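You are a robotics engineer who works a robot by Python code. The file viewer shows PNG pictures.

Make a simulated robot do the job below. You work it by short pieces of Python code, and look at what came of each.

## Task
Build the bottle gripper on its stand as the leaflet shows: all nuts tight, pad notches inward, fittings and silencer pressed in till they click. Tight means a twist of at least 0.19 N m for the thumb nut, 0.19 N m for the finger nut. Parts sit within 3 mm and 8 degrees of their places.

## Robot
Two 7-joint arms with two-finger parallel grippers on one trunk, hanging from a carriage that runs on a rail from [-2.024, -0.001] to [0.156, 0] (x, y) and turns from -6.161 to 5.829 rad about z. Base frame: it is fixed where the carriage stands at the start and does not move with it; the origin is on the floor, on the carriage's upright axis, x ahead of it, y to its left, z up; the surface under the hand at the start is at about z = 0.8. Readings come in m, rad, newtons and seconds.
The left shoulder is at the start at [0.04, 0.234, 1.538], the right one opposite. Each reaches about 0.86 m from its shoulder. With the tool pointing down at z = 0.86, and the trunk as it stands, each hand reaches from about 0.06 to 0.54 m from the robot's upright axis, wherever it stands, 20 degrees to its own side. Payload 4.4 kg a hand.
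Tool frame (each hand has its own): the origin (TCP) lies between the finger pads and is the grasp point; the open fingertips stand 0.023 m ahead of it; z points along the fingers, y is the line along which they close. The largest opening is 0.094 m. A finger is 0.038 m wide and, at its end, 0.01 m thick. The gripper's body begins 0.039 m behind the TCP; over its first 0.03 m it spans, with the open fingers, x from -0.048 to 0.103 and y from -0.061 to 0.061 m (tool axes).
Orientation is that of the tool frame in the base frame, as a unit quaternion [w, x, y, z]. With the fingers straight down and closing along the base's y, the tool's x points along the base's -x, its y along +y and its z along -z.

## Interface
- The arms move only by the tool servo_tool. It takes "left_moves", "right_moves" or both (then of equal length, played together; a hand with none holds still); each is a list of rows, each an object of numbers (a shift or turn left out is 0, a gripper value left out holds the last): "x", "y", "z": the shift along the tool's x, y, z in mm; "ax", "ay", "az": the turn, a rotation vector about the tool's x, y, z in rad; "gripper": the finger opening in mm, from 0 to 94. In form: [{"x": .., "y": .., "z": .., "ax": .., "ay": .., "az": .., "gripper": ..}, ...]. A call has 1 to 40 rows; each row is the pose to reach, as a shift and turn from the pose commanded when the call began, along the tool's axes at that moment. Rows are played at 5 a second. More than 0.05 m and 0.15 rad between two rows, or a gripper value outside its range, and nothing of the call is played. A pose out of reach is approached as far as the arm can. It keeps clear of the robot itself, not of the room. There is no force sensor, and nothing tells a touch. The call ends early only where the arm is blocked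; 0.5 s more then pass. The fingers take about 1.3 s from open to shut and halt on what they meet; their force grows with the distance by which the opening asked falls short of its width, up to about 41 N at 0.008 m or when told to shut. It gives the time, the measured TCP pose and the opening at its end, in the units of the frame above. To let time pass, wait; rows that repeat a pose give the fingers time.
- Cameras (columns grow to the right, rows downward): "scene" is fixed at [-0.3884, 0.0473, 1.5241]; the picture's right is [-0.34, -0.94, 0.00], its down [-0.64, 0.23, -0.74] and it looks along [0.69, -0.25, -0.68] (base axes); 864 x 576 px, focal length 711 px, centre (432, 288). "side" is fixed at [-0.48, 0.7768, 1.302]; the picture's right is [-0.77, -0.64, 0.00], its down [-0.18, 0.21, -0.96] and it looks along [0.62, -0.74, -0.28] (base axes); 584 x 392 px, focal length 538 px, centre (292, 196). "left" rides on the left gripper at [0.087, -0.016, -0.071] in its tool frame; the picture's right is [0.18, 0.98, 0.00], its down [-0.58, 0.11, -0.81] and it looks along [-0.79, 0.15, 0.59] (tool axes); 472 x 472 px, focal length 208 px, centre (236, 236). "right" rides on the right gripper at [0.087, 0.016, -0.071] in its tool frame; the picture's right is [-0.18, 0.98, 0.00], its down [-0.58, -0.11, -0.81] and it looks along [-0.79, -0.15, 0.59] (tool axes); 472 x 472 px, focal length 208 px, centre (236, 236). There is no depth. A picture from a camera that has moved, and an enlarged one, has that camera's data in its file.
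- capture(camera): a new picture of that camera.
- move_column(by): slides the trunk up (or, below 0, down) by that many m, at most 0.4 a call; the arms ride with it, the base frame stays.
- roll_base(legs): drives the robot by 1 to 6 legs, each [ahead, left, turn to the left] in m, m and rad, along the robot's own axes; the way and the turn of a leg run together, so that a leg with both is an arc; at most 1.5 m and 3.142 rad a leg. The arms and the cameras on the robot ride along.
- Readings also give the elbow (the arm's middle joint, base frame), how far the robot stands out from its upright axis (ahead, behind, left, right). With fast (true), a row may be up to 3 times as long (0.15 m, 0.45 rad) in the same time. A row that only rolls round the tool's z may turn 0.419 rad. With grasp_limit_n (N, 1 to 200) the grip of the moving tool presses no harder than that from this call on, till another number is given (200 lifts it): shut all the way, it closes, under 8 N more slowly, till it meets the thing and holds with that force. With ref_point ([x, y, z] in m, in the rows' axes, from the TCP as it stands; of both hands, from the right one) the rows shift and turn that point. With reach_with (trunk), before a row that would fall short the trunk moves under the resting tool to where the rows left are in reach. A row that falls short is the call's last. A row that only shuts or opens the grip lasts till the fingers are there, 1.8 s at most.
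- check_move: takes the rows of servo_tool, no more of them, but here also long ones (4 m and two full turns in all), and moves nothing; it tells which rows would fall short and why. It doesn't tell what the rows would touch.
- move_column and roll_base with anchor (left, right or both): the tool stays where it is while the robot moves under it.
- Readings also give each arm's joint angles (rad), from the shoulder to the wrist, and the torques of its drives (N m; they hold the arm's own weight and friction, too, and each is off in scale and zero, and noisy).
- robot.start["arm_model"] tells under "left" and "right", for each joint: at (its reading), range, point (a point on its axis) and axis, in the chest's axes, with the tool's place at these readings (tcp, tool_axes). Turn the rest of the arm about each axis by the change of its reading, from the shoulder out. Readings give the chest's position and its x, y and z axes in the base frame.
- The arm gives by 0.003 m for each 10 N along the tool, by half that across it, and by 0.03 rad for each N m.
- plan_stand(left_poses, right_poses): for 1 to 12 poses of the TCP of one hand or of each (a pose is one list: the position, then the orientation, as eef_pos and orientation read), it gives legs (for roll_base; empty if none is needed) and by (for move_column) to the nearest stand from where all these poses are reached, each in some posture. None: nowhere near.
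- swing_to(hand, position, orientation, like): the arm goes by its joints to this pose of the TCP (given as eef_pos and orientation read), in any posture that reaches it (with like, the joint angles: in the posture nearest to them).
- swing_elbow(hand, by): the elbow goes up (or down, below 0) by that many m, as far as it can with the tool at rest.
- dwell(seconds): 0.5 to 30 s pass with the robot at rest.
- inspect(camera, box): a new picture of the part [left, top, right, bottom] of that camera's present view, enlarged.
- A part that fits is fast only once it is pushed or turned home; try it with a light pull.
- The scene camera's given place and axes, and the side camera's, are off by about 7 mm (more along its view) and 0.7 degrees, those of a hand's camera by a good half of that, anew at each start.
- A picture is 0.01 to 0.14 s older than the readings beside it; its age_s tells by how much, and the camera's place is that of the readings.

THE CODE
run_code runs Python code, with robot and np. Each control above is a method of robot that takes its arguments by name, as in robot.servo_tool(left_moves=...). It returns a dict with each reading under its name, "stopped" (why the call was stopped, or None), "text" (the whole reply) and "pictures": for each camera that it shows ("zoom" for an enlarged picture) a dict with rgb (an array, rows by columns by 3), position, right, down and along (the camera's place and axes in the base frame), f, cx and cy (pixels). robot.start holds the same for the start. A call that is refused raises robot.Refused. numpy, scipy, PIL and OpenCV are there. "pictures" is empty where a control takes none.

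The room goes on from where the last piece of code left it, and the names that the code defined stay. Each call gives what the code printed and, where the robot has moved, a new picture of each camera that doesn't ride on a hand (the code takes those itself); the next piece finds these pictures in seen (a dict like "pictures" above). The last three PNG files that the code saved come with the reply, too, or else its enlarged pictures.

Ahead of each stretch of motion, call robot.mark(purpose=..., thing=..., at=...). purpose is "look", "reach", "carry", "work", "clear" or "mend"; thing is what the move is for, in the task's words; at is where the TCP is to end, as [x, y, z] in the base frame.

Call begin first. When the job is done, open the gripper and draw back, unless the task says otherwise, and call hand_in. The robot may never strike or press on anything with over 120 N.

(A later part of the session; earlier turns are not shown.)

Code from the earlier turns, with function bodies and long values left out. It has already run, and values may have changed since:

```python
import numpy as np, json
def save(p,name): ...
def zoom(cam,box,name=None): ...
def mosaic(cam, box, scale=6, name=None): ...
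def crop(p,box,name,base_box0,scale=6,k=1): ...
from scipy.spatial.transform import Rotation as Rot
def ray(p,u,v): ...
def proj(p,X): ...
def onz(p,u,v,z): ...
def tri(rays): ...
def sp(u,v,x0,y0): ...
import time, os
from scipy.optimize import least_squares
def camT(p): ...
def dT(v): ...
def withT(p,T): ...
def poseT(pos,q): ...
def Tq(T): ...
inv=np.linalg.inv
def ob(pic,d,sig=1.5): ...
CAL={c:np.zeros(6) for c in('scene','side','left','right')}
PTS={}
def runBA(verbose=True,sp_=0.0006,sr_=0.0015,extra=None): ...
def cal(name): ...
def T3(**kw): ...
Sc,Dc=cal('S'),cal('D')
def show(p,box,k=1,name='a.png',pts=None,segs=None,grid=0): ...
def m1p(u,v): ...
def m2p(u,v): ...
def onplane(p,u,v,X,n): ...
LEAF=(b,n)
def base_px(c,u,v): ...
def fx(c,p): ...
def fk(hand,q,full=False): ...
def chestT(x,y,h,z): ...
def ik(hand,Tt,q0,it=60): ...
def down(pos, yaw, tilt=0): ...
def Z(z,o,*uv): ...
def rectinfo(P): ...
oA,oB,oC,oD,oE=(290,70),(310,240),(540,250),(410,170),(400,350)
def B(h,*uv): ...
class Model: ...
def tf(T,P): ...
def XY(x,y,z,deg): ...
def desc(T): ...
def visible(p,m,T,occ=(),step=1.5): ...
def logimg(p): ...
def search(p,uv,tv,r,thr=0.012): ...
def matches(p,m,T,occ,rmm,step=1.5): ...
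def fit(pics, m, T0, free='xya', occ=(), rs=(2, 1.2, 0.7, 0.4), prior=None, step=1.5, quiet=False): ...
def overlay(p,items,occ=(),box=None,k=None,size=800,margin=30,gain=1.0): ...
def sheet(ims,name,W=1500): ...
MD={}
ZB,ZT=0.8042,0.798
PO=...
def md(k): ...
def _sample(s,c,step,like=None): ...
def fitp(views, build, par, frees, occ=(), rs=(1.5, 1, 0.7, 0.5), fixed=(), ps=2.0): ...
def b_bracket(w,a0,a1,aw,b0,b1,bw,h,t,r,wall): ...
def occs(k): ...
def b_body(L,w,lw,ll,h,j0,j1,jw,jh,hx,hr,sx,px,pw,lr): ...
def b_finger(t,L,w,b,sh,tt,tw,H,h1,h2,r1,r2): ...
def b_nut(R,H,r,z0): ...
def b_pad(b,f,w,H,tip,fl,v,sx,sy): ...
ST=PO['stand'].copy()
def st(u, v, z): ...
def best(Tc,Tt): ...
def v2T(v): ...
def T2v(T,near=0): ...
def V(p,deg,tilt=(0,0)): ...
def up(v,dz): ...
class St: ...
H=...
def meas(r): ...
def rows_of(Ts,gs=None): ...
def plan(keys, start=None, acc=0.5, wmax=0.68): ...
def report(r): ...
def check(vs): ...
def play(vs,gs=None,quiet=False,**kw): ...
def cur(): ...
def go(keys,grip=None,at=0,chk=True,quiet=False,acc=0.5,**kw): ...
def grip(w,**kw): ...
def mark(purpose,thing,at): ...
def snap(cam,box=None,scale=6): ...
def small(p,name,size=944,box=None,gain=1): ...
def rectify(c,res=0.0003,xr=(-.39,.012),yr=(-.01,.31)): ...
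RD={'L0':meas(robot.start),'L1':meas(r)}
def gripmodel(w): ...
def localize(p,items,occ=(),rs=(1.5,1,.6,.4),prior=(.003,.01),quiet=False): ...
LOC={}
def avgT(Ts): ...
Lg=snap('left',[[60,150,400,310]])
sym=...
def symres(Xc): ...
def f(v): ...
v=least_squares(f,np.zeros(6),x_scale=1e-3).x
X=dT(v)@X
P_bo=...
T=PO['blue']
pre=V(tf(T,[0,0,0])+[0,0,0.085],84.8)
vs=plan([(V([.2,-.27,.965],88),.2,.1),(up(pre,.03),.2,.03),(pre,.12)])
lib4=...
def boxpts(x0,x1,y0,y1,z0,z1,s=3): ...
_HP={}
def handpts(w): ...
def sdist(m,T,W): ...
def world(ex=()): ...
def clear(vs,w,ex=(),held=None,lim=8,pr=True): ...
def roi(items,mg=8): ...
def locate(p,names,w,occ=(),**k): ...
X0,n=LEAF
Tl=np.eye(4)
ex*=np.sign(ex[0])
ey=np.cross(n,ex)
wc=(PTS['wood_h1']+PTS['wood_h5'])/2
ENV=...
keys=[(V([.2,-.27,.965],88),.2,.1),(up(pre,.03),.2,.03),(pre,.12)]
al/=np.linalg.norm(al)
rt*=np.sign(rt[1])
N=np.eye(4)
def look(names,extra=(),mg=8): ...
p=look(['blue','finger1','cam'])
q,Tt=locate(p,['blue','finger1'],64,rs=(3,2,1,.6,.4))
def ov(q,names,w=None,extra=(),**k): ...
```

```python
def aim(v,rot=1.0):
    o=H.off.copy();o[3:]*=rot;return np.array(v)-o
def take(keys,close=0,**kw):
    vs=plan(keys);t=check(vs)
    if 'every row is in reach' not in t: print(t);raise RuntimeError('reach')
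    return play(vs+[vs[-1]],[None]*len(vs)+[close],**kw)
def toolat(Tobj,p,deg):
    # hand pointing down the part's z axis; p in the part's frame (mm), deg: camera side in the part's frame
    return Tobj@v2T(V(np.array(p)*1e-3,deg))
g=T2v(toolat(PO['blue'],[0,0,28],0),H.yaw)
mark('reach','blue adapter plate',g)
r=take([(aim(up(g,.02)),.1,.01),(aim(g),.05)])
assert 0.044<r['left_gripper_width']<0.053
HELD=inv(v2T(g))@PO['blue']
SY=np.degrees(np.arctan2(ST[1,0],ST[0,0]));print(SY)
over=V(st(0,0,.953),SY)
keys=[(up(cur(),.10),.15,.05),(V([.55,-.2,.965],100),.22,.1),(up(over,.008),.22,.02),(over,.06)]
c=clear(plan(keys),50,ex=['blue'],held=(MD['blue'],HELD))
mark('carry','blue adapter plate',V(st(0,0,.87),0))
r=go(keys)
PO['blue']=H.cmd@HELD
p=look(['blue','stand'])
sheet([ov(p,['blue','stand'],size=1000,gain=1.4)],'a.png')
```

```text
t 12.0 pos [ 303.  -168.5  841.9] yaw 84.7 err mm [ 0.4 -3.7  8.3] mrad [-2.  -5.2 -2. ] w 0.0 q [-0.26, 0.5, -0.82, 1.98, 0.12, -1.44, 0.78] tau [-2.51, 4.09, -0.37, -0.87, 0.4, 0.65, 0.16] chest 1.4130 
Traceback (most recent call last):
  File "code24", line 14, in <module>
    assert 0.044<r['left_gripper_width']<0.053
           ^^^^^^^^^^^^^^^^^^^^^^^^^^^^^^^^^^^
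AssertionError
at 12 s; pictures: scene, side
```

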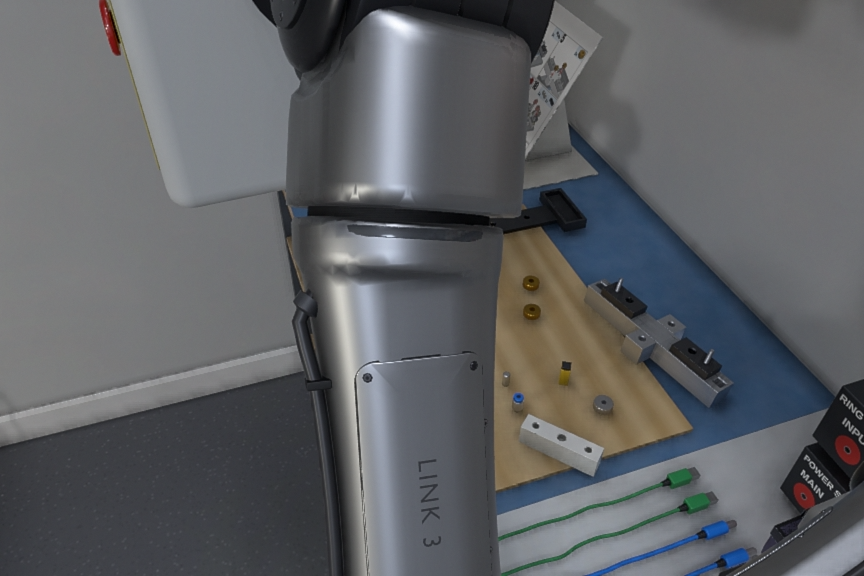

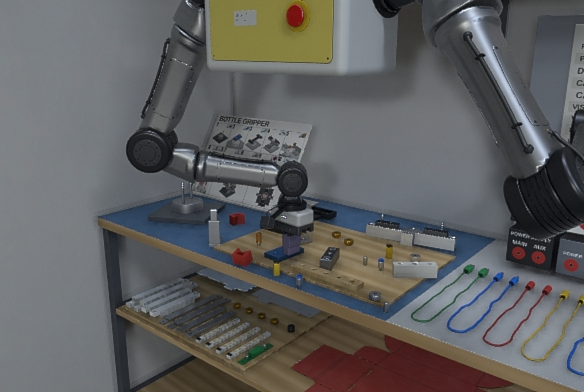

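```python
print(r['text'])
p=look(['blue','finger1'])
pD=fx('side',snap('side',[250,200,340,285]))
sheet([ov(p,['blue','finger1'],size=800,gain=1.5,margin=150),overlay(pD,[(md('blue'),PO['blue'])],box=[1500,1200,2040,1710],size=700,gain=1.4)],'a.png',1600)
H0=H.cmd;H.cmd=H.log[-2][0]
vs=plan([(aim(up(g,.02)),.1,.01),(aim(g),.05)]);print(rows_of([v2T(v) for v in vs+[vs[-1]]],[None]*len(vs)+[0]));H.cmd=H0
```

```text
time_s: 12.0
left_eef_pos: [0.303, -0.1685, 0.8419]
left_orientation: [0.006, 0.739, 0.674, 0.003]
left_gripper_width: 0.0
left_joint angles: [-0.262, 0.501, -0.822, 1.979, 0.119, -1.44, 0.785]
left_joint torques: [-2.51, 4.09, -0.37, -0.87, 0.4, 0.65, 0.16]
left_elbow: [0.5406, 0.0405, 1.0788]
right_eef_pos: [-0.2799, -0.3067, 0.9977]
right_orientation: [0.001, 0.696, 0.718, 0.0]
right_gripper_width: 0.0936
right_joint angles: [-0.332, 0.597, 0.248, 2.072, 0.654, -1.785, 0.094]
right_joint torques: [4.53, 10.67, 6.37, 6.55, 0.14, -0.15, -0.08]
right_elbow: [-0.3027, 0.0167, 1.114]
left joints allow a turn about the tool's z of: [5.061, -2.269]
trunk travel left (down, up): [-0.55, 0.22]
robot x, y, heading: [0.1495, 0.0001, -1.538]
stands out: [0.342, 0.099, 0.475, 0.522]
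chest position: [0.1508, -0.0018, 1.413]
chest axes: [[0.0316, -0.9995, 0.0006], [0.9995, 0.0316, 0.001], [-0.001, 0.0005, 1.0]]
  picture pose minus commanded [ 0.8 -3.2  8.4 -1.2 -3.1  0.4]
[{'x': -0.5930737587991064, 'y': -0.6474063110147865, 'z': 7.947912424645653, 'ax': -0.0023082588130416437, 'ay': 0.0002852983992998624, 'az': -0.00017310356199645285}, {'x': -1.9109953886825293, 'y': -2.0860651084249615, 'z': 25.609671255569786, 'ax': -0.00743782154200011, 'ay': 0.0009178546725114076, 'az': -0.0005577699311517722}, {'x': -2.6186374095523712, 'y': -2.858535485765701, 'z': 39.968124705761056, 'ax': -0.010192178476677602, 'ay': 0.001256683921462293, 'az': -0.0007643091218828898}, {'x': -2.6862259518180274, 'y': -2.93231593577864, 'z': 49.5572190437037, 'ax': -0.01045525721146591, 'ay': 0.001289016532483723, 'az': -0.0007840360209755798}, {'x': -2.6862259518180274, 'y': -2.93231593577864, 'z': 55.99870724526834, 'ax': -0.01045525721146591, 'ay': 0.001289016532483723, 'az': -0.0007840360209755798}, {'x': -2.6862259518180274, 'y': -2.93231593577864, 'z': 55.99870724526834, 'ax': -0.01045525721146591, 'ay': 0.001289016532483723, 'az': -0.0007840360209755798, 'gripper': 0.0}]
at 12 s; pictures: a.png
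```

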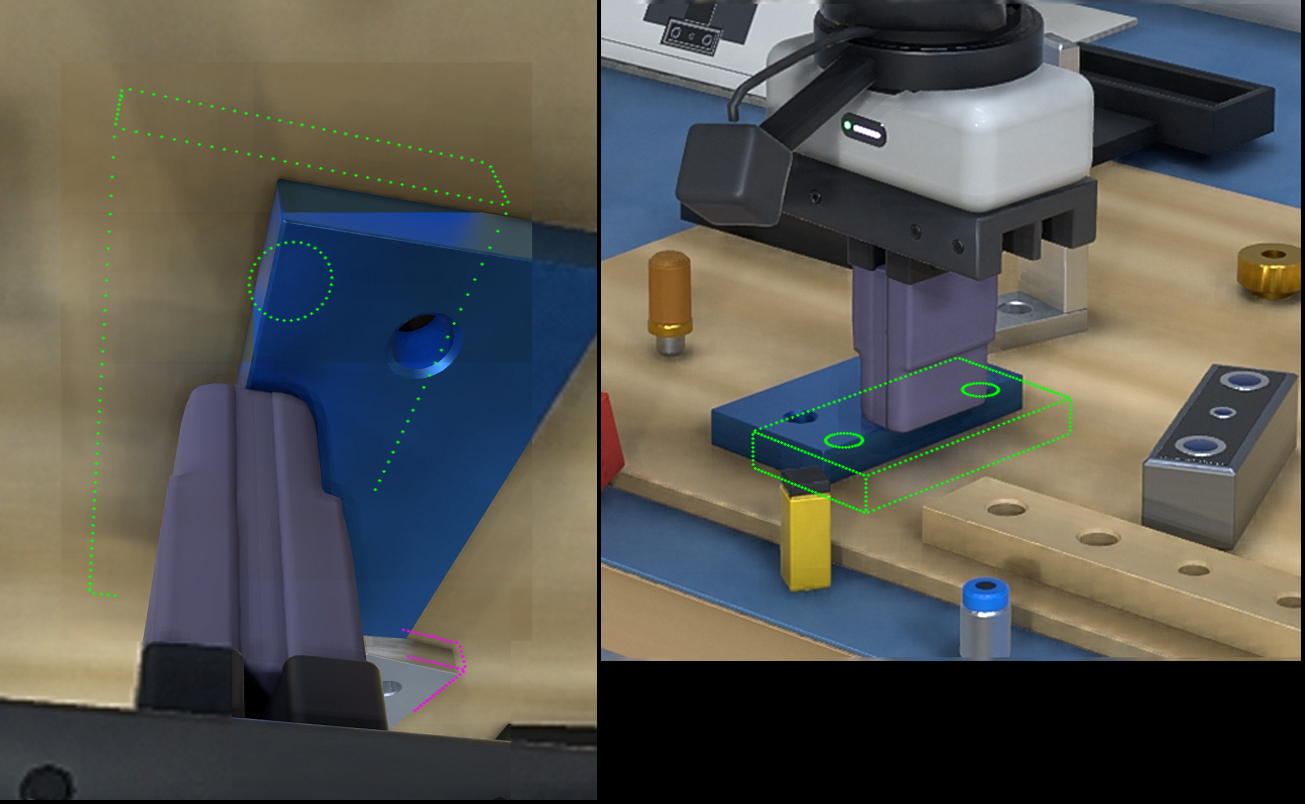

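```python
print(Z(.8165,oB,(434,608),(560,579)),Z(.8165,oE,(146,563),(285,523)))
T=PO['blue']@dT([-.003,-.024,0,0,0,0])
occ=[(gripmodel(0),H.pic)]
Td=fit([pD],MD['blue'],T,'xya',occ=occ+[(md('sensor2'),PO['sensor2'])],rs=(4,3,2,1,.6));print(desc(Td))
p2=snap('left',[180,0,400,260]);p2=withT(p2,H.pic@X)
Tp=fit([p2],MD['blue'],Td,'xyza',occ=occ,rs=(3,2,1,.6));print(desc(Tp));print(desc(inv(H.pic)@Tp))
print('clear wood',sdist(*ENV['wood'],tf(v2T(g),handpts(64)[0])).min())
sheet([overlay(p2,[(md('blue'),Tp)],occ=occ,size=700,gain=1.5,margin=100),overlay(pD,[(md('blue'),Td),ENV['wood'],(Model().box(-19,19,-10,10,0,23),H.pic)],box=[1500,1200,2040,1710],size=800,gain=1.4)],'a.png',1600)
```

```text
[[ 0.2579 -0.1087  0.8165]
 [ 0.2573 -0.1385  0.8165]] [[ 0.0809 -0.1093  0.8165]
 [ 0.0809 -0.1386  0.8165]]
  fit n [195] med px 0.52 inl 0.98 d [-0.75  0.04  0.    0.    0.   18.67]
pos [ 329.25 -168.3   804.63] yaw 85.87 zaxis [0. 0. 1.]
  fit n [184] med px 0.48 inl 0.73 d [-2.93  1.11 -0.63  0.    0.    3.54]
pos [ 327.94 -171.15  804.  ] yaw 86.07 zaxis [0. 0. 1.]
pos [-0.81 24.36 38.29] yaw -1.29 zaxis [-0.0019  0.0104 -0.9999]
clear wood 8.929056744305761
at 12 s; pictures: a.png
```

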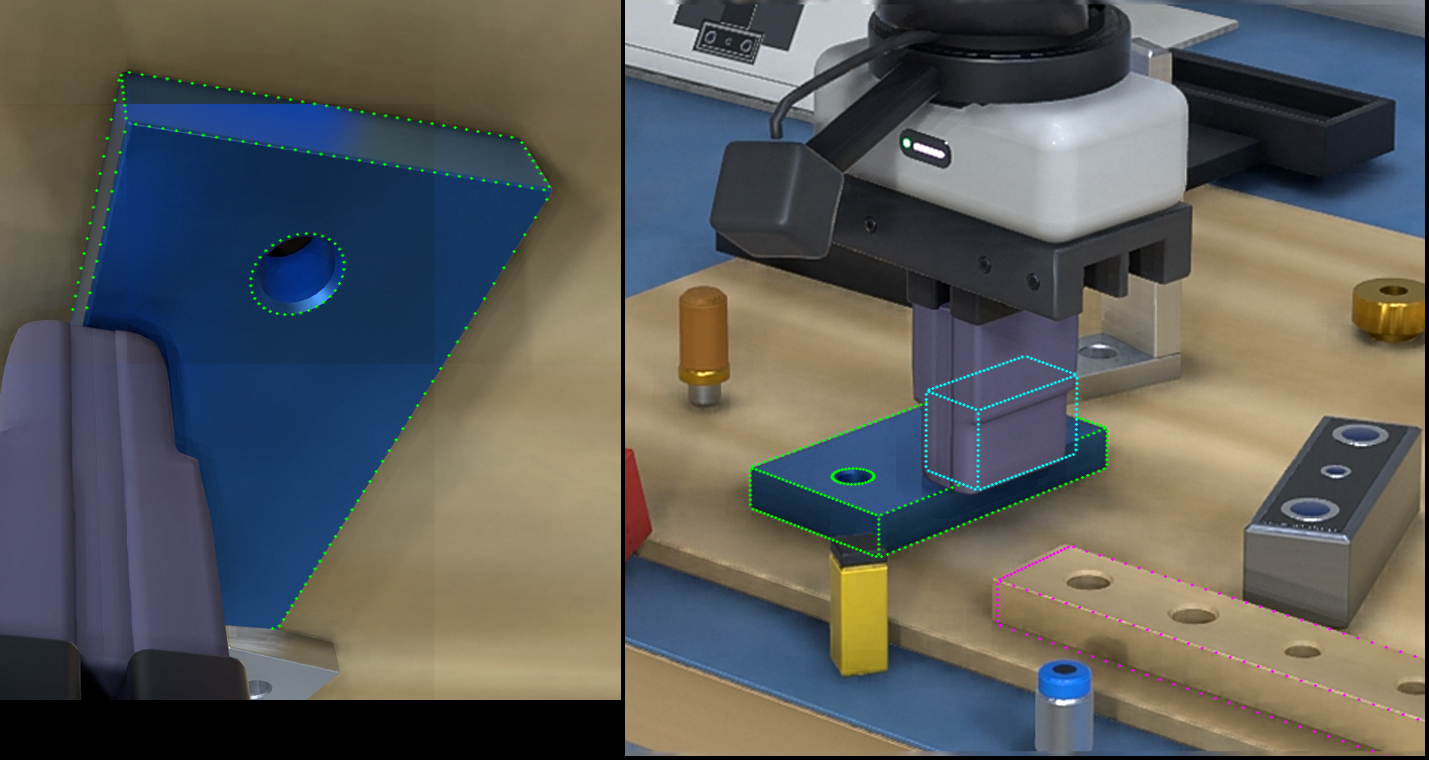

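```python
m=Model()
for s in(1,-1): m.box(-19,19,*sorted((s*32.1,s*42.1)),-25,23.7)
print(desc(inv(Tt)@PO['blue']))
sheet([overlay(q,[(m,Tt),(MD['blue'],PO['blue'])],box=[700,200,2300,1700],size=900,gain=1.5)],'a.png')
for T_,r_ in H.log: print(desc(T_),r_['time_s'],r_['left_eef_pos'],r_['left_joint angles'])
```

```text
pos [-2.58 -2.05 84.03] yaw -0.05 zaxis [-0.0013 -0.0105 -0.9999]
pos [ 305.74 -162.4   889.63] yaw 84.80 zaxis [ 0.  0. -1.] 9.7 [0.3083, -0.1622, 0.8883] [-0.283, 0.552, -0.805, 2.145, 0.15, -1.541, 0.805]
pos [ 302.57 -164.81  833.63] yaw 84.85 zaxis [ 0.0105  0.0003 -0.9999] 12.0 [0.303, -0.1685, 0.8419] [-0.262, 0.501, -0.822, 1.979, 0.119, -1.44, 0.785]
at 12 s; pictures: a.png
```

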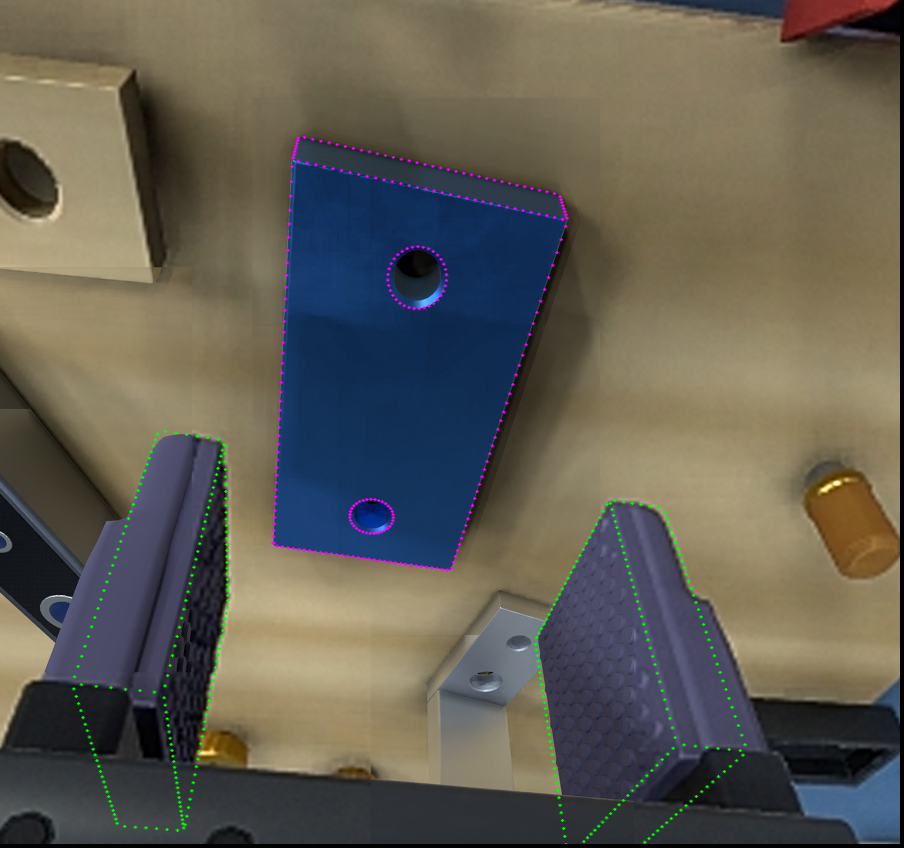

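```python
PO['blue']=XY(.3295,-.1688,.8046,85.9)
g=T2v(toolat(PO['blue'],[0,0,29.5],0),H.yaw)
H.off=np.array([.002,.0015,-.0005,0,0,.003])
mark('mend','blue adapter plate',g)
vs=plan([(up(cur(),.03),.1,.015),(aim(up(g,.035)),.1)])
gs=[None]*len(vs);gs[2]=66
print(len(vs));r=play(vs,gs)
p=look(['blue','finger1']);q,Tt=locate(p,['blue'],66,rs=(3,2,1,.6,.4))
sheet([ov(q,['blue','finger1'],size=700,gain=1.4)],'a.png')
```

```text
4
t 13.3 pos [ 326.4 -172.6  867.1] yaw 85.9 err mm [-1.1 -2.3 -2.5] mrad [ 0.9 -4.3  1.7] w 45.9 q [-0.28, 0.57, -0.77, 2.08, 0.18, -1.47, 0.79] tau [1.82, 3.42, 1.49, 8.44, 0.09, -0.13, 0.17] chest 1.4132 
  picture pose minus commanded [-0.9 -1.3 -1.9 -0.6 -5.8  1.8]
  loc n 263 med 0.20 inl 0.87 d [ 1.77 -1.14 -0.87  2.47  1.17 -1.25]
  tool seen minus commanded [ 0.81  0.5  -2.49  1.11 -3.43  2.35]
at 13 s; pictures: scene, side, a.png
```

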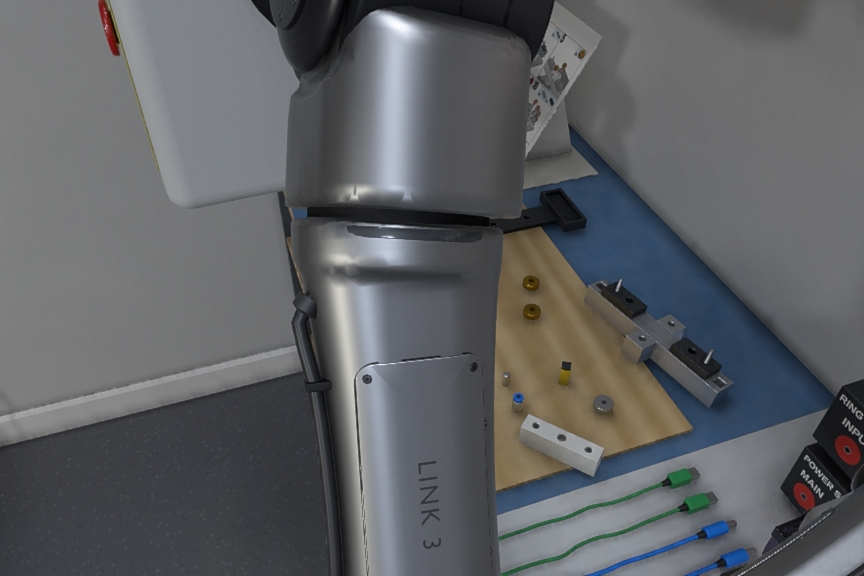

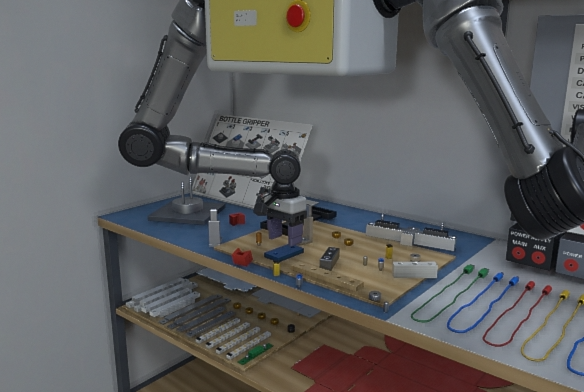

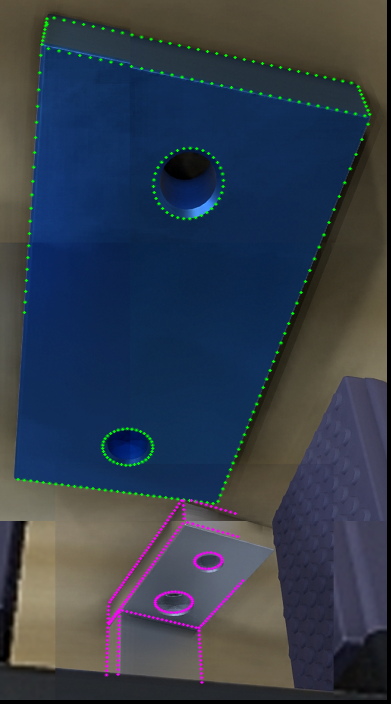

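```python
def look(names,extra=(),mg=8,wait=0.8):
    time.sleep(wait)
    p=snap('left',roi([(md(k),PO[k]) for k in names]+list(extra),mg));H.pic=camT(p)@inv(N)
    e=T2v(H.pic,H.yaw)-cur();print('  picture pose minus commanded',np.round(e*1e3,1));return withT(p,H.pic@X)
def err(r=None): return T2v(meas(r or H.last),H.yaw)-cur()
H.off[2]=-.0012
r=go([(aim(g,0.5),.05)],chk=False)
p=look(['blue']);q,Tt=locate(p,['blue'],66,rs=(3,2,1,.6,.4));print(desc(inv(Tt)@PO['blue']))
sheet([ov(q,['blue'],w=66,size=700,gain=1.4,margin=150)],'a.png')
```

```text
t 14.7 pos [ 329.1 -168.9  832.8] yaw 86.0 err mm [ 0.4  0.4 -2.5] mrad [ 2.8 -6.  -0.1] w 65.7 q [-0.27, 0.56, -0.79, 1.96, 0.17, -1.37, 0.79] tau [1.55, 3.9, 1.88, 8.33, 0.16, 0.03, 0.1] chest 1.4130 
  picture pose minus commanded [ 0.6  0.5 -2.3  2.8 -5.8  1.4]
  loc n 266 med 0.71 inl 0.87 d [ 1.35 -1.13 -0.26 -4.15  0.89  2.21]
  tool seen minus commanded [ 1.94  1.24 -2.72  2.18 -9.68 -1.37]
pos [-0.6  -1.16 27.98] yaw 0.09 zaxis [-0.0078  0.0031 -1.    ]
at 15 s; pictures: scene, side, a.png
```

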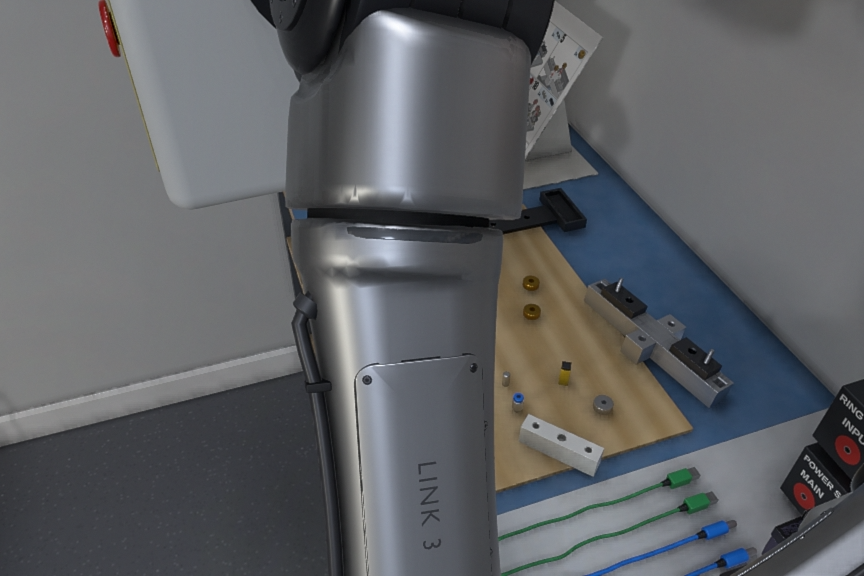

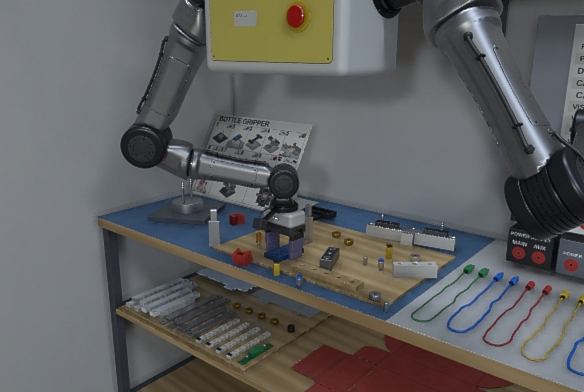

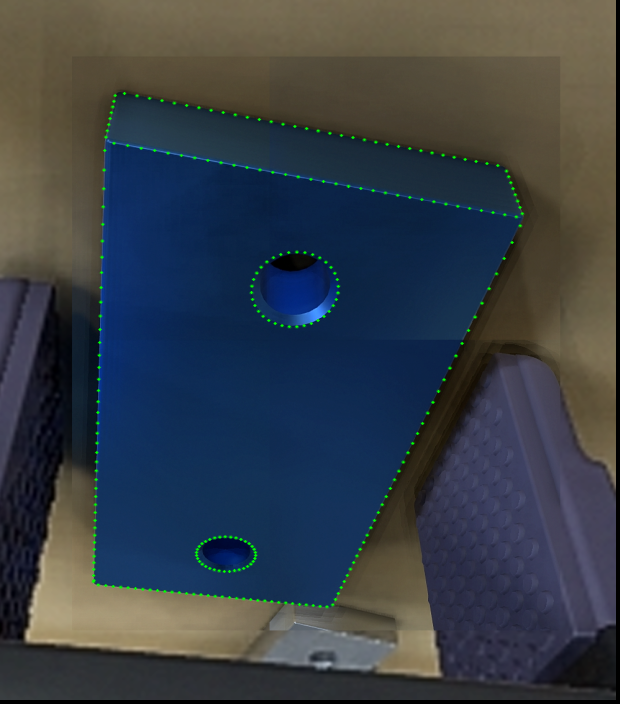

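```python
HELD=inv(Tt)@PO['blue'];HELD[1,3]=0
mark('reach','blue adapter plate',cur())
r=grip(0)
assert 0.044<r['left_gripper_width']<0.053
SY=np.degrees(np.arctan2(ST[1,0],ST[0,0]));print(SY)
over=V(st(0,0,.955),SY)
keys=[(up(cur(),.11),.15,.05),(V([.55,-.2,.968],100),.22,.1),(up(over,.008),.22,.02),(over,.06)]
c=clear(plan(keys),50,ex=['blue'],held=(MD['blue'],HELD))
mark('carry','blue adapter plate',V(st(0,0,.87),0))
r=go(keys)
PO['blue']=meas(r)@HELD
p=look(['blue','stand']);PO['blue']=H.pic@HELD
sheet([ov(p,['blue','stand'],size=1000,gain=1.4)],'a.png')
```

```text
t 15.8 pos [ 328.8 -169.   833.1] yaw 86.0 err mm [ 0.1  0.3 -2.2] mrad [ 2.8 -6.  -0.1] w 49.1 q [-0.27, 0.56, -0.79, 1.96, 0.17, -1.37, 0.79] tau [1.66, 3.57, 1.52, 8.1, 0.01, 0.09, 0.15] chest 1.4130 
116.66361042551269
clearance {}
t 20.4 pos [ 784.3 -244.9  951.7] yaw 116.6 err mm [-0.5 -1.1 -3.3] mrad [-1.8 -5.5 -1.3] w 49.1 q [-0.63, 1.3, -0.01, 1.56, 1.31, -0.93, 0.43] tau [5.3, 16.61, 7.33, 1.74, 0.13, -0.02, 0.14] chest 1.4148 
  picture pose minus commanded [ 1.4 -1.4 -1.4 -0.3 -5.7 -1.2]
at 20 s; pictures: scene, side, a.png
```

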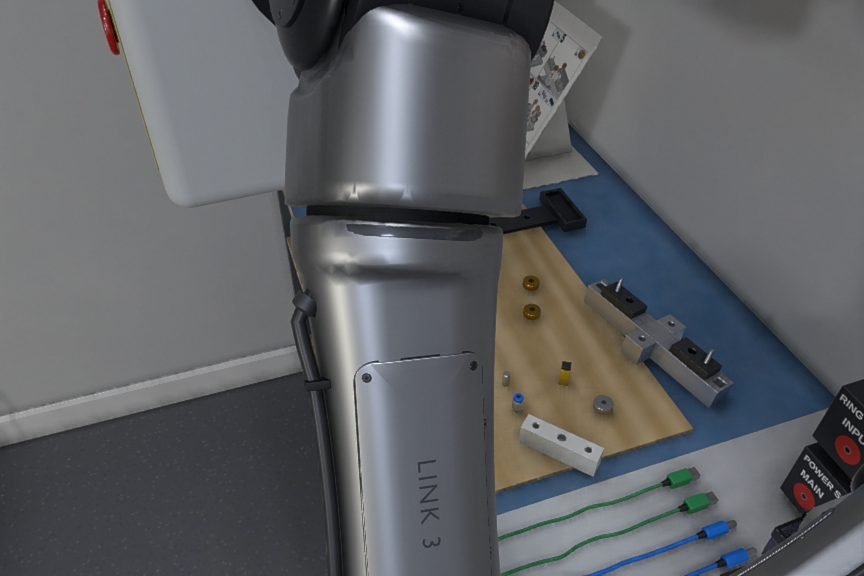

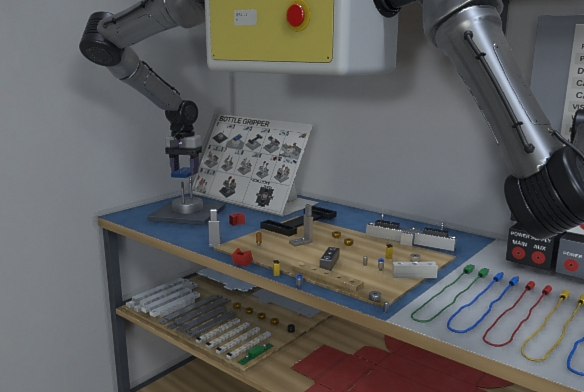

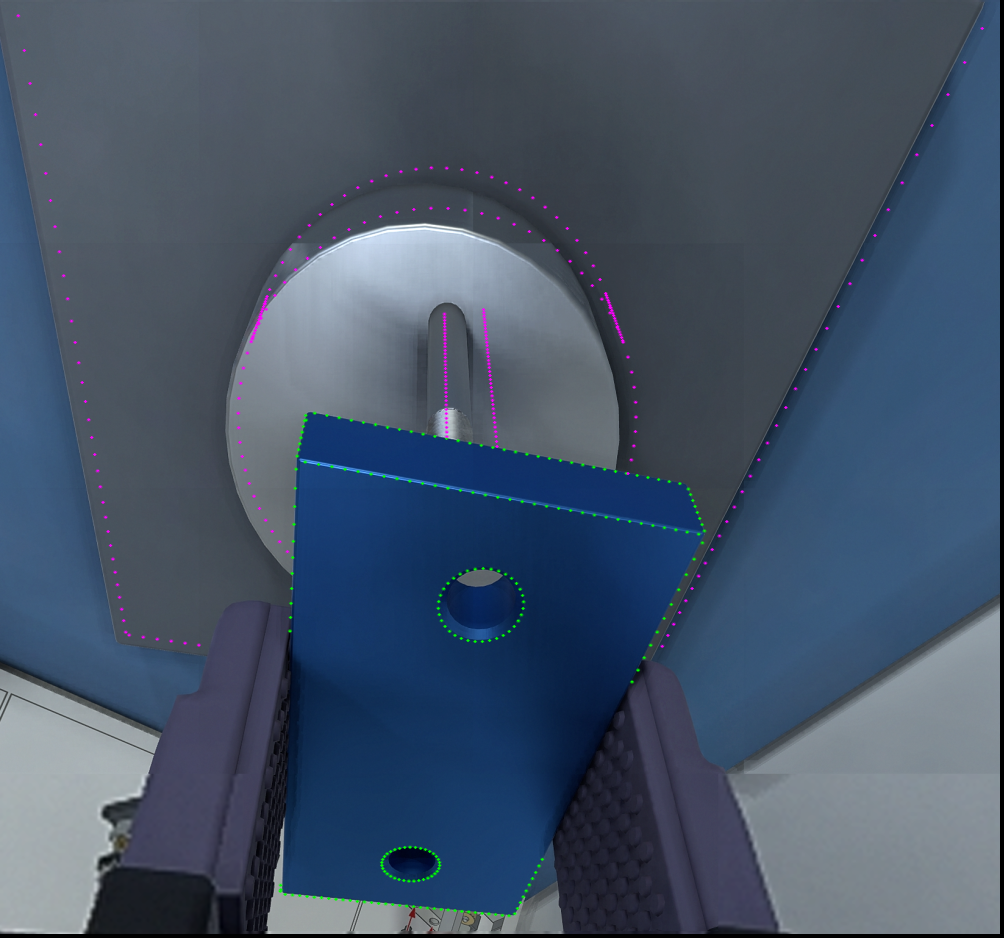

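```python
def b_stand(a,b,h,R,hb,r,ht,sx): return Model().box(-a,a,-b,b,0,h,bottom=False).cylinder(0,0,R,h,hb,bottom=False).cylinder(sx,0,r,hb,hb+46,top=False,bottom=False).cylinder(-sx,0,r,hb,hb+46,top=False,bottom=False).cylinder(sx,0,4,hb+48,ht,top=False,bottom=False).cylinder(-sx,0,4,hb+48,ht,top=False,bottom=False)
def inhand(p,k,w,HELD,free='xyzija',rs=(1.5,1,.6,.4),prior=(.002,.001,.002,.01,.03,.02),**kw):
    pt=withT(p,X);T=fit([pt],md(k),HELD,free,occ=[(gripmodel(w),np.eye(4))],rs=rs,prior=prior,**kw);print('  in hand',desc(T));return T
HELD=inhand(p,'blue',49,HELD);PO['blue']=H.pic@HELD
q=localize(p,[(md('stand'),PO['stand'])],[(gripmodel(49),H.pic),(MD['blue'],PO['blue'])],rs=(5,3,2,1,.6))
Tt=camT(q)@inv(X);PO['blue']=Tt@HELD
P_st=dict(a=89,b=89,h=16,R=46,hb=44,r=3.8,ht=109,sx=30)
oc=lambda pp:[(gripmodel(49),Tt),(MD['blue'],PO['blue'])] if pp is q else []
m,(Ta,Tb_),P_st=fitp([([Sc,Dc],PO['stand']),([q],PO['stand'])],b_stand,P_st,['xya','xyzija'],oc,fixed=('ht','sx'))
pD=fx('side',snap('side',[145,140,235,228]))
Td=fit([pD],MD['blue'],PO['blue'],'xyz',occ=[(gripmodel(49),Tt)],rs=(3,2,1),prior=[.001]*3+[.01]*3);print(desc(inv(PO['stand'])@Td));print(desc(inv(Tb_)@PO['blue']))
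sheet([overlay(q,[(m,Tb_),(MD['blue'],PO['blue'])],occ=[(gripmodel(49),Tt)],size=800,gain=1.4),overlay(pD,[(m,Ta),(MD['blue'],PO['blue'])],occ=[(gripmodel(49),Tt)],box=[990,960,1250,1300],size=800,gain=1.4)],'a.png',1600)
print(r['left_elbow'])
```

```text
fit n [222] med px 0.71 inl 0.82 d [-0.18 -0.13 -0.37  0.66  0.45  2.45]
  in hand pos [-0.78  0.13 28.36] yaw -0.05 zaxis [-0.0073  0.0038 -1.    ]
  loc n 254 med 0.65 inl 0.72 d [ 3.48 -3.62  0.18  0.48 -2.04  2.6 ]
{'a': 88.66, 'b': 89.99, 'h': 15.76, 'R': 46.18, 'hb': 42.6, 'r': 3.91} med 0.41 inl 0.92
    pos [ 784.79 -243.82  798.16] yaw 116.71 zaxis [0. 0. 1.]
    pos [ 785.18 -244.14  796.15] yaw 116.69 zaxis [-0.0005 -0.0003  1.    ]
  fit n [204] med px 0.35 inl 0.96 d [-0.08 -0.15  1.96  0.    0.    0.  ]
pos [ -0.28  -3.74 125.94] yaw -0.16 zaxis [-0.0023 -0.0044  1.    ]
pos [  0.31  -3.53 126.  ] yaw -0.19 zaxis [-0.0022 -0.005   1.    ]
[0.7479, 0.015, 1.3141]
at 20 s; pictures: a.png
```

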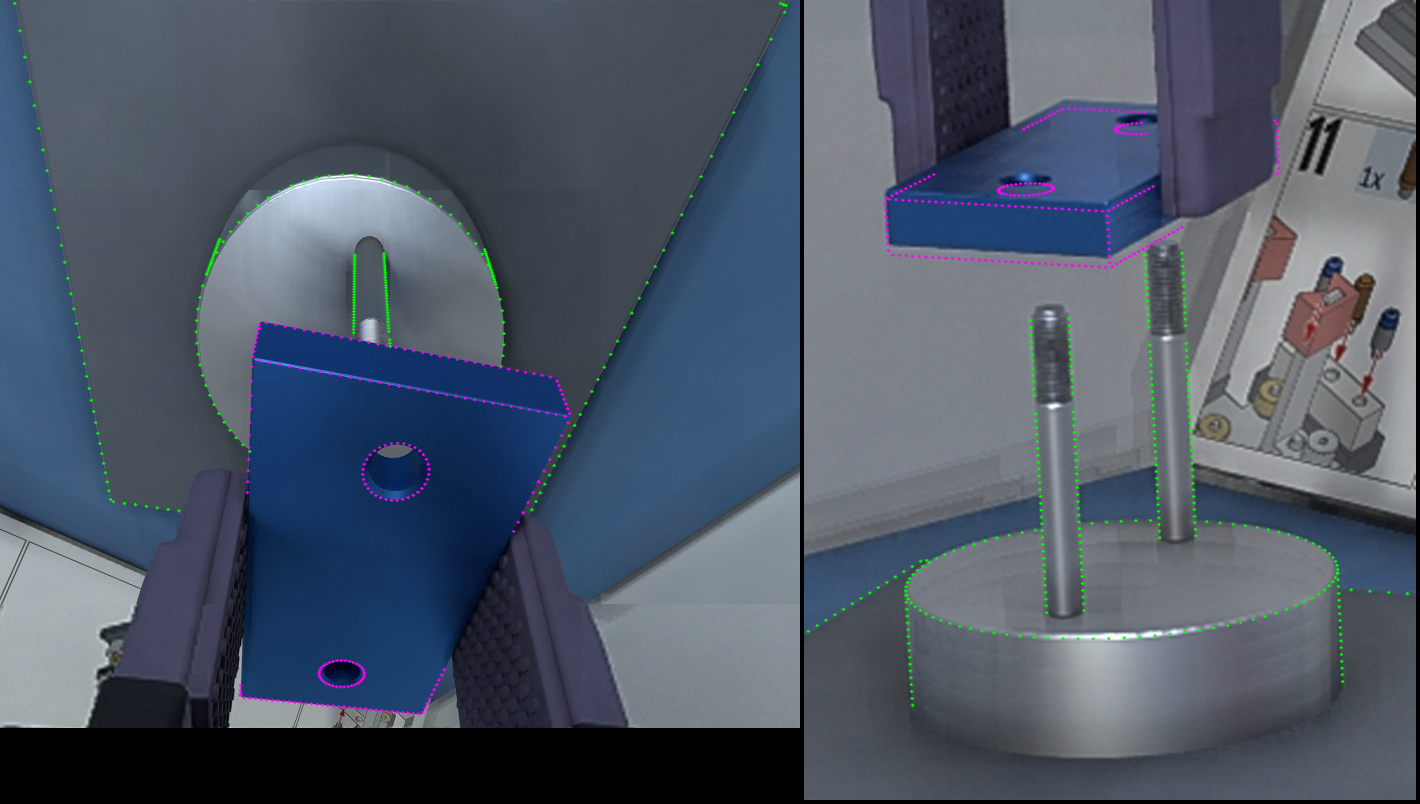

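```python
P_st['ht']=110.3;MD['stand']=b_stand(**P_st);PO['stand']=Ta;ST=Ta.copy()
def want(Tobj): return T2v(Tobj@inv(HELD),H.yaw)
def upT(T,dz): T=T.copy();T[2,3]+=dz;return T
def both(k,names,w,rs=(3,2,1,.6,.4),target=None,side=None,**kw):
    global HELD
    PO[k]=meas(H.last)@HELD
    p=look([k]+names);HELD=inhand(p,k,w,HELD,**kw);PO[k]=H.pic@HELD
    p=withT(p,v2T(T2v(H.pic,H.yaw)+BIAS)@X);PO[k]=camT(p)@inv(X)@HELD
    q=localize(p,[(md(j),PO[j]) for j in names],[(gripmodel(w),camT(p)@inv(X)),(md(k),PO[k])]+[(md(j),PO[j]) for j in PO if j not in names+[k] and np.linalg.norm(PO[j][:3,3]-H.cmd[:3,3])<.2],rs=rs)
    Tt=camT(q)@inv(X);H.seen=Tt;H.off=T2v(Tt,H.yaw)-cur();PO[k]=Tt@HELD
    print('  seen-cmd',np.round(H.off*1e3,2),'seen-picture',np.round((T2v(Tt,H.yaw)-T2v(H.pic,H.yaw))*1e3,2))
    if target is not None: print('  PART vs target',desc(inv(target)@PO[k]))
    return q
Tt=Ta@inv(Tb_)@Tt;H.off=T2v(Tt,H.yaw)-cur();BIAS=T2v(Tt,H.yaw)-T2v(H.pic,H.yaw);print(H.off,BIAS)
TG=ST@XY(0,0,P_st['hb']*1e-3,0)
r=go([(aim(want(upT(TG,.071)),.7),.04)],chk=False)
q=both('blue',['stand'],49,target=TG)
sheet([ov(q,['blue','stand'],size=700,gain=1.4)],'a.png')
```

```text
[ 0.0025  0.0026 -0.0025 -0.0033 -0.0051 -0.0011] [ 0.0011  0.004  -0.0011 -0.003   0.0006  0.0001]
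t 21.4 pos [ 780.4 -246.2  940. ] yaw 116.6 err mm [-1.3 -0.6 -2.6] mrad [-4.  -4.2  4.5] w 49.1 q [-0.55, 1.26, -0.07, 1.54, 1.27, -0.94, 0.42] tau [4.81, 17.9, 7.78, 2.41, 0.21, 0.08, 0.11] chest 1.4148 
  picture pose minus commanded [ 0.2  0.6 -2.3 -2.6 -2.8  5.4]
  fit n [222] med px 0.67 inl 0.81 d [ 0.02  0.02  0.03  0.24 -0.16 -0.4 ]
  in hand pos [-0.76  0.11 28.32] yaw -0.02 zaxis [-0.0075  0.004  -1.    ]
  loc n 201 med 0.26 inl 0.91 d [-1.27  1.35  1.35 -2.77  0.19  0.39]
  seen-cmd [ 1.55  2.15 -2.8  -5.69 -4.2   3.53] seen-picture [ 1.33  1.55 -0.51 -3.07 -1.35 -1.91]
  PART vs target pos [ 0.09  1.16 70.72] yaw -0.22 zaxis [-0.0016 -0.0044  1.    ]
at 21 s; pictures: scene, side, a.png
```

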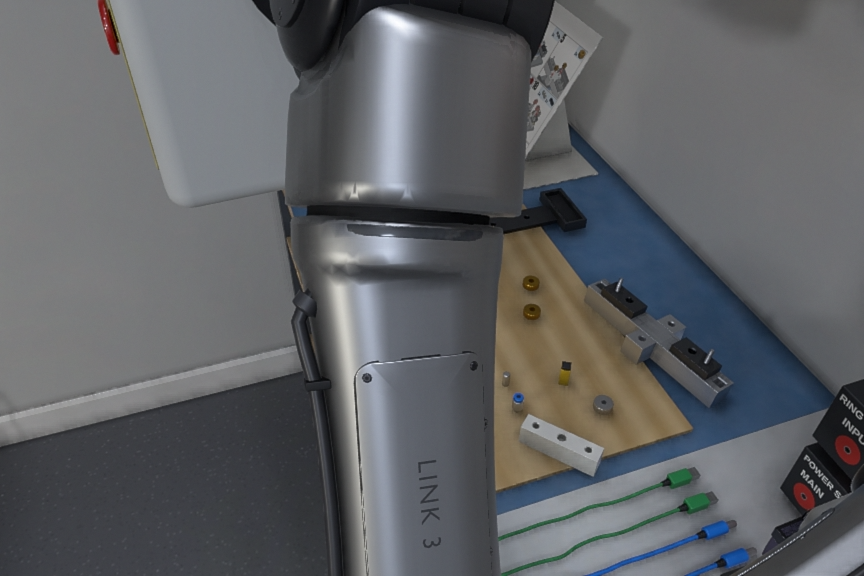

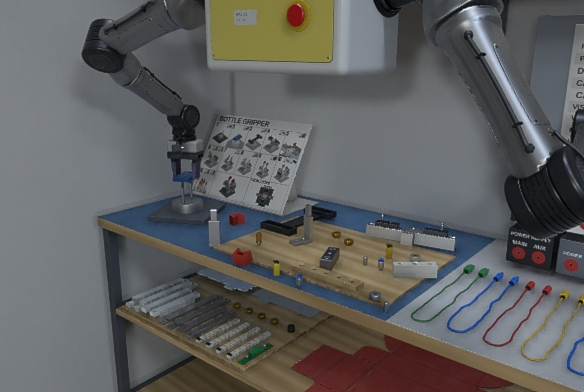

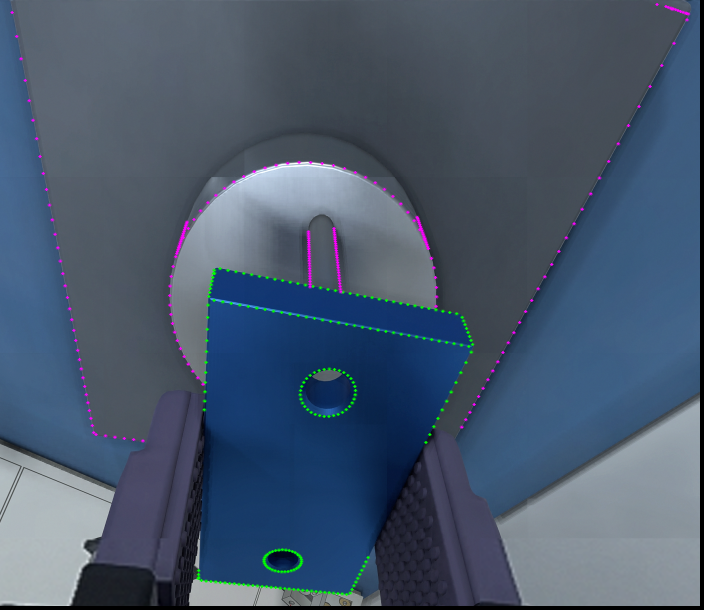

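```python
z0=H.off[2]
r=go([(aim(want(upT(TG,.069)),.7),.02,.001),(aim(want(upT(TG,.060)),.7),.02)],chk=False)
if err()[2]<0.0005:
    r=go([(aim(want(upT(TG,.015)),.7),.06,.005),(aim(want(upT(TG,.0018)),.7),.03)],chk=False)
q=both('blue',['stand'],49,target=TG)
pD=fx('side',snap('side',[155,160,225,225]))
sheet([ov(q,['blue','stand'],size=700,gain=1.4),small(pD,None,700,[960,980,1320,1330],1.4)],'a.png')
```

```text
t 22.4 pos [ 781.5 -245.6  929.2] yaw 117.1 err mm [-1.1 -0.4 -2.7] mrad [ 2.8 -4.3 -0.8] w 49.1 q [-0.51, 1.23, -0.1, 1.52, 1.24, -0.95, 0.42] tau [4.71, 18.16, 7.74, 2.47, 0.04, 0.02, 0.15] chest 1.4148 
t 24.0 pos [ 781.4 -246.1  872.9] yaw 116.9 err mm [-1.2 -0.9 -0.8] mrad [ 0.1 -5.6  4.7] w 49.1 q [-0.32, 1.08, -0.22, 1.34, 1.16, -0.95, 0.32] tau [5.02, 18.24, 7.26, 1.98, -0.46, 0.68, 0.25] chest 1.4149 
  picture pose minus commanded [-1.9 -1.3 -0.8  0.5 -5.   1.4]
  fit n [204] med px 0.73 inl 0.86 d [-0.07 -0.08 -0.08 -1.17  0.93  2.03]
  in hand pos [-0.82  0.19 28.41] yaw -0.14 zaxis [-0.0065  0.0028 -1.    ]
  loc n 222 med 0.32 inl 0.90 d [ 1.52  1.79  1.77 -0.04  2.22 -3.69]
  seen-cmd [ 2.04  1.72 -1.39  1.49 -5.42  2.79] seen-picture [ 3.97  3.06 -0.62  0.99 -0.46  1.38]
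  PART vs target pos [-0.74 -0.29  3.13] yaw 0.43 zaxis [ 0.003  -0.0003  1.    ]
at 24 s; pictures: scene, side, a.png
```

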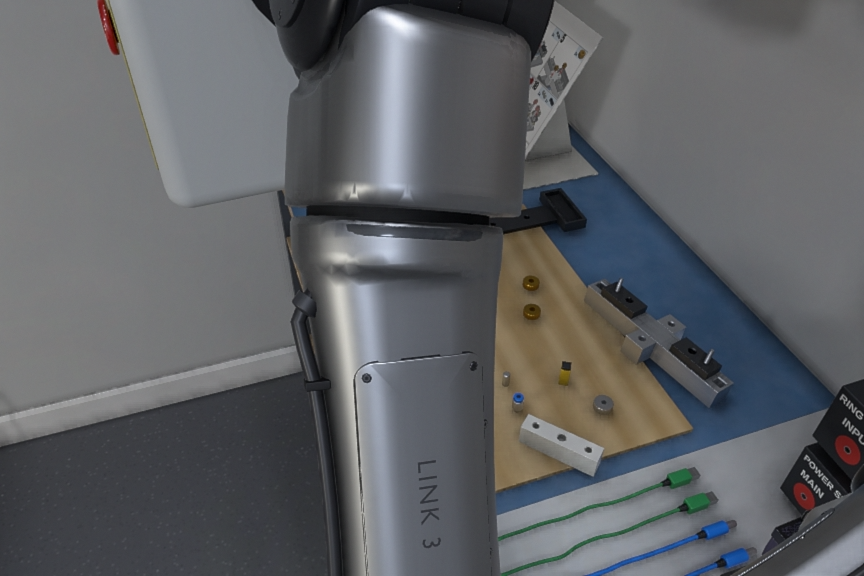

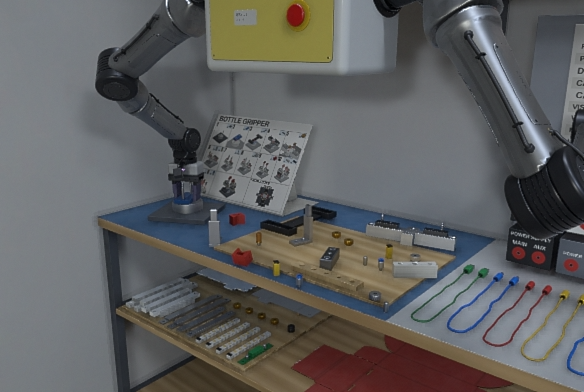

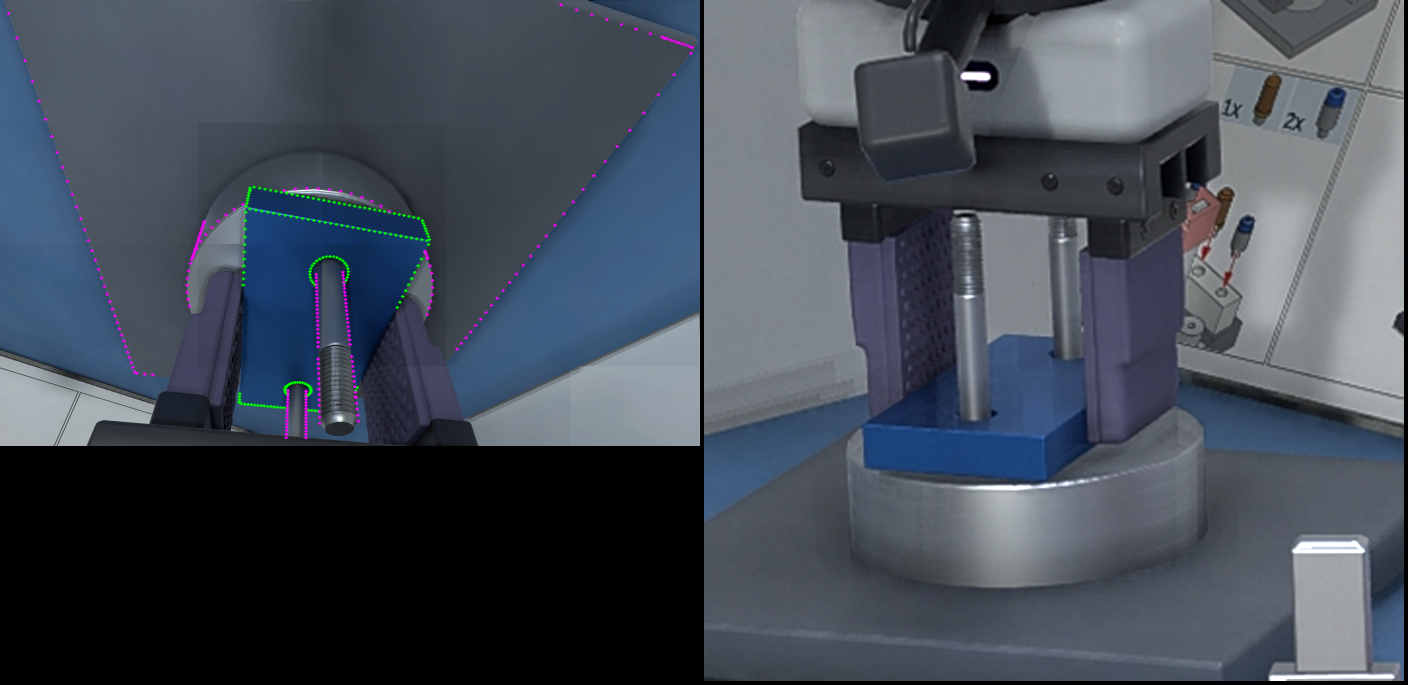

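```python
r=go([(aim(want(upT(TG,.0008)),.5),.02)],chk=False)
mark('clear','blue adapter plate',up(cur(),.09))
r=grip(60)
PO['blue']=TG.copy()
pD=fx('side',snap('side',[165,180,215,215]))
T=fit([pD],MD['blue'],TG,'z',occ=[(gripmodel(60),H.seen)]);print(desc(inv(TG)@T))
g=T2v(toolat(PO['bracket'],[0,0,26.3],0),H.yaw)
H.off=np.array([.002,.0015,-.0025,0,-.003,.002])
keys=[(up(cur(),.085),.15,.025),(V([.6,-.31,.96],100),.22,.08),(aim(up(g,.075)),.22,.03),(aim(up(g,.03)),.1)]
clear(plan(keys)[2:]+[g],60)
mark('reach','black bracket',g)
r=go(keys)
p=look(['bracket']);q,Tt=locate(p,['bracket'],60,rs=(4,3,2,1,.6,.4))
sheet([ov(q,['bracket'],size=900,gain=1.8)],'a.png')
```

```text
t 24.5 pos [ 781.5 -246.1  872.8] yaw 116.7 err mm [-0.6 -1.3  1.4] mrad [ 2.4 -2.3  0. ] w 49.1 q [-0.32, 1.08, -0.22, 1.34, 1.16, -0.95, 0.31] tau [4.05, 16.92, 5.72, 0.96, -0.38, 0.29, -0.04] chest 1.4150 
t 25.4 pos [ 782.4 -247.4  871.8] yaw 116.7 err mm [ 0.3 -2.6  0.4] mrad [  2.4 -11.6  -3.6] w 60.3 q [-0.32, 1.08, -0.22, 1.34, 1.16, -0.94, 0.31] tau [3.52, 15.68, 5.32, 1.69, -0.13, 0.07, 0.21] chest 1.4148 
  fit n [237] med px 0.46 inl 0.96 d [0.   0.   0.97 0.   0.   0.  ]
pos [0.   0.   0.97] yaw -0.00 zaxis [0. 0. 1.]
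clearance {'bracket': (7.3, 'finger', 0.97), 'board': (3.3, 'finger', 1.0)}
t 28.7 pos [ 454.7 -388.2  861.8] yaw 89.4 err mm [-0.3 -0.  -1.2] mrad [ 0.8 -0.2  2. ] w 60.3 q [0.18, 0.64, -0.67, 1.6, 0.63, -1.38, 0.51] tau [10.88, 7.9, 5.48, 6.64, 0.04, -0.09, 0.18] chest 1.4148 
  picture pose minus commanded [ 0.5  1.3 -1.2  1.4  1.3  0.7]
  loc n 396 med 0.87 inl 0.70 d [ 3.28 -2.43  0.79 -1.07 -7.32 -3.64]
  tool seen minus commanded [ 2.72  2.48 -3.46 -2.29 -0.99  7.67]
at 29 s; pictures: scene, side, a.png
```

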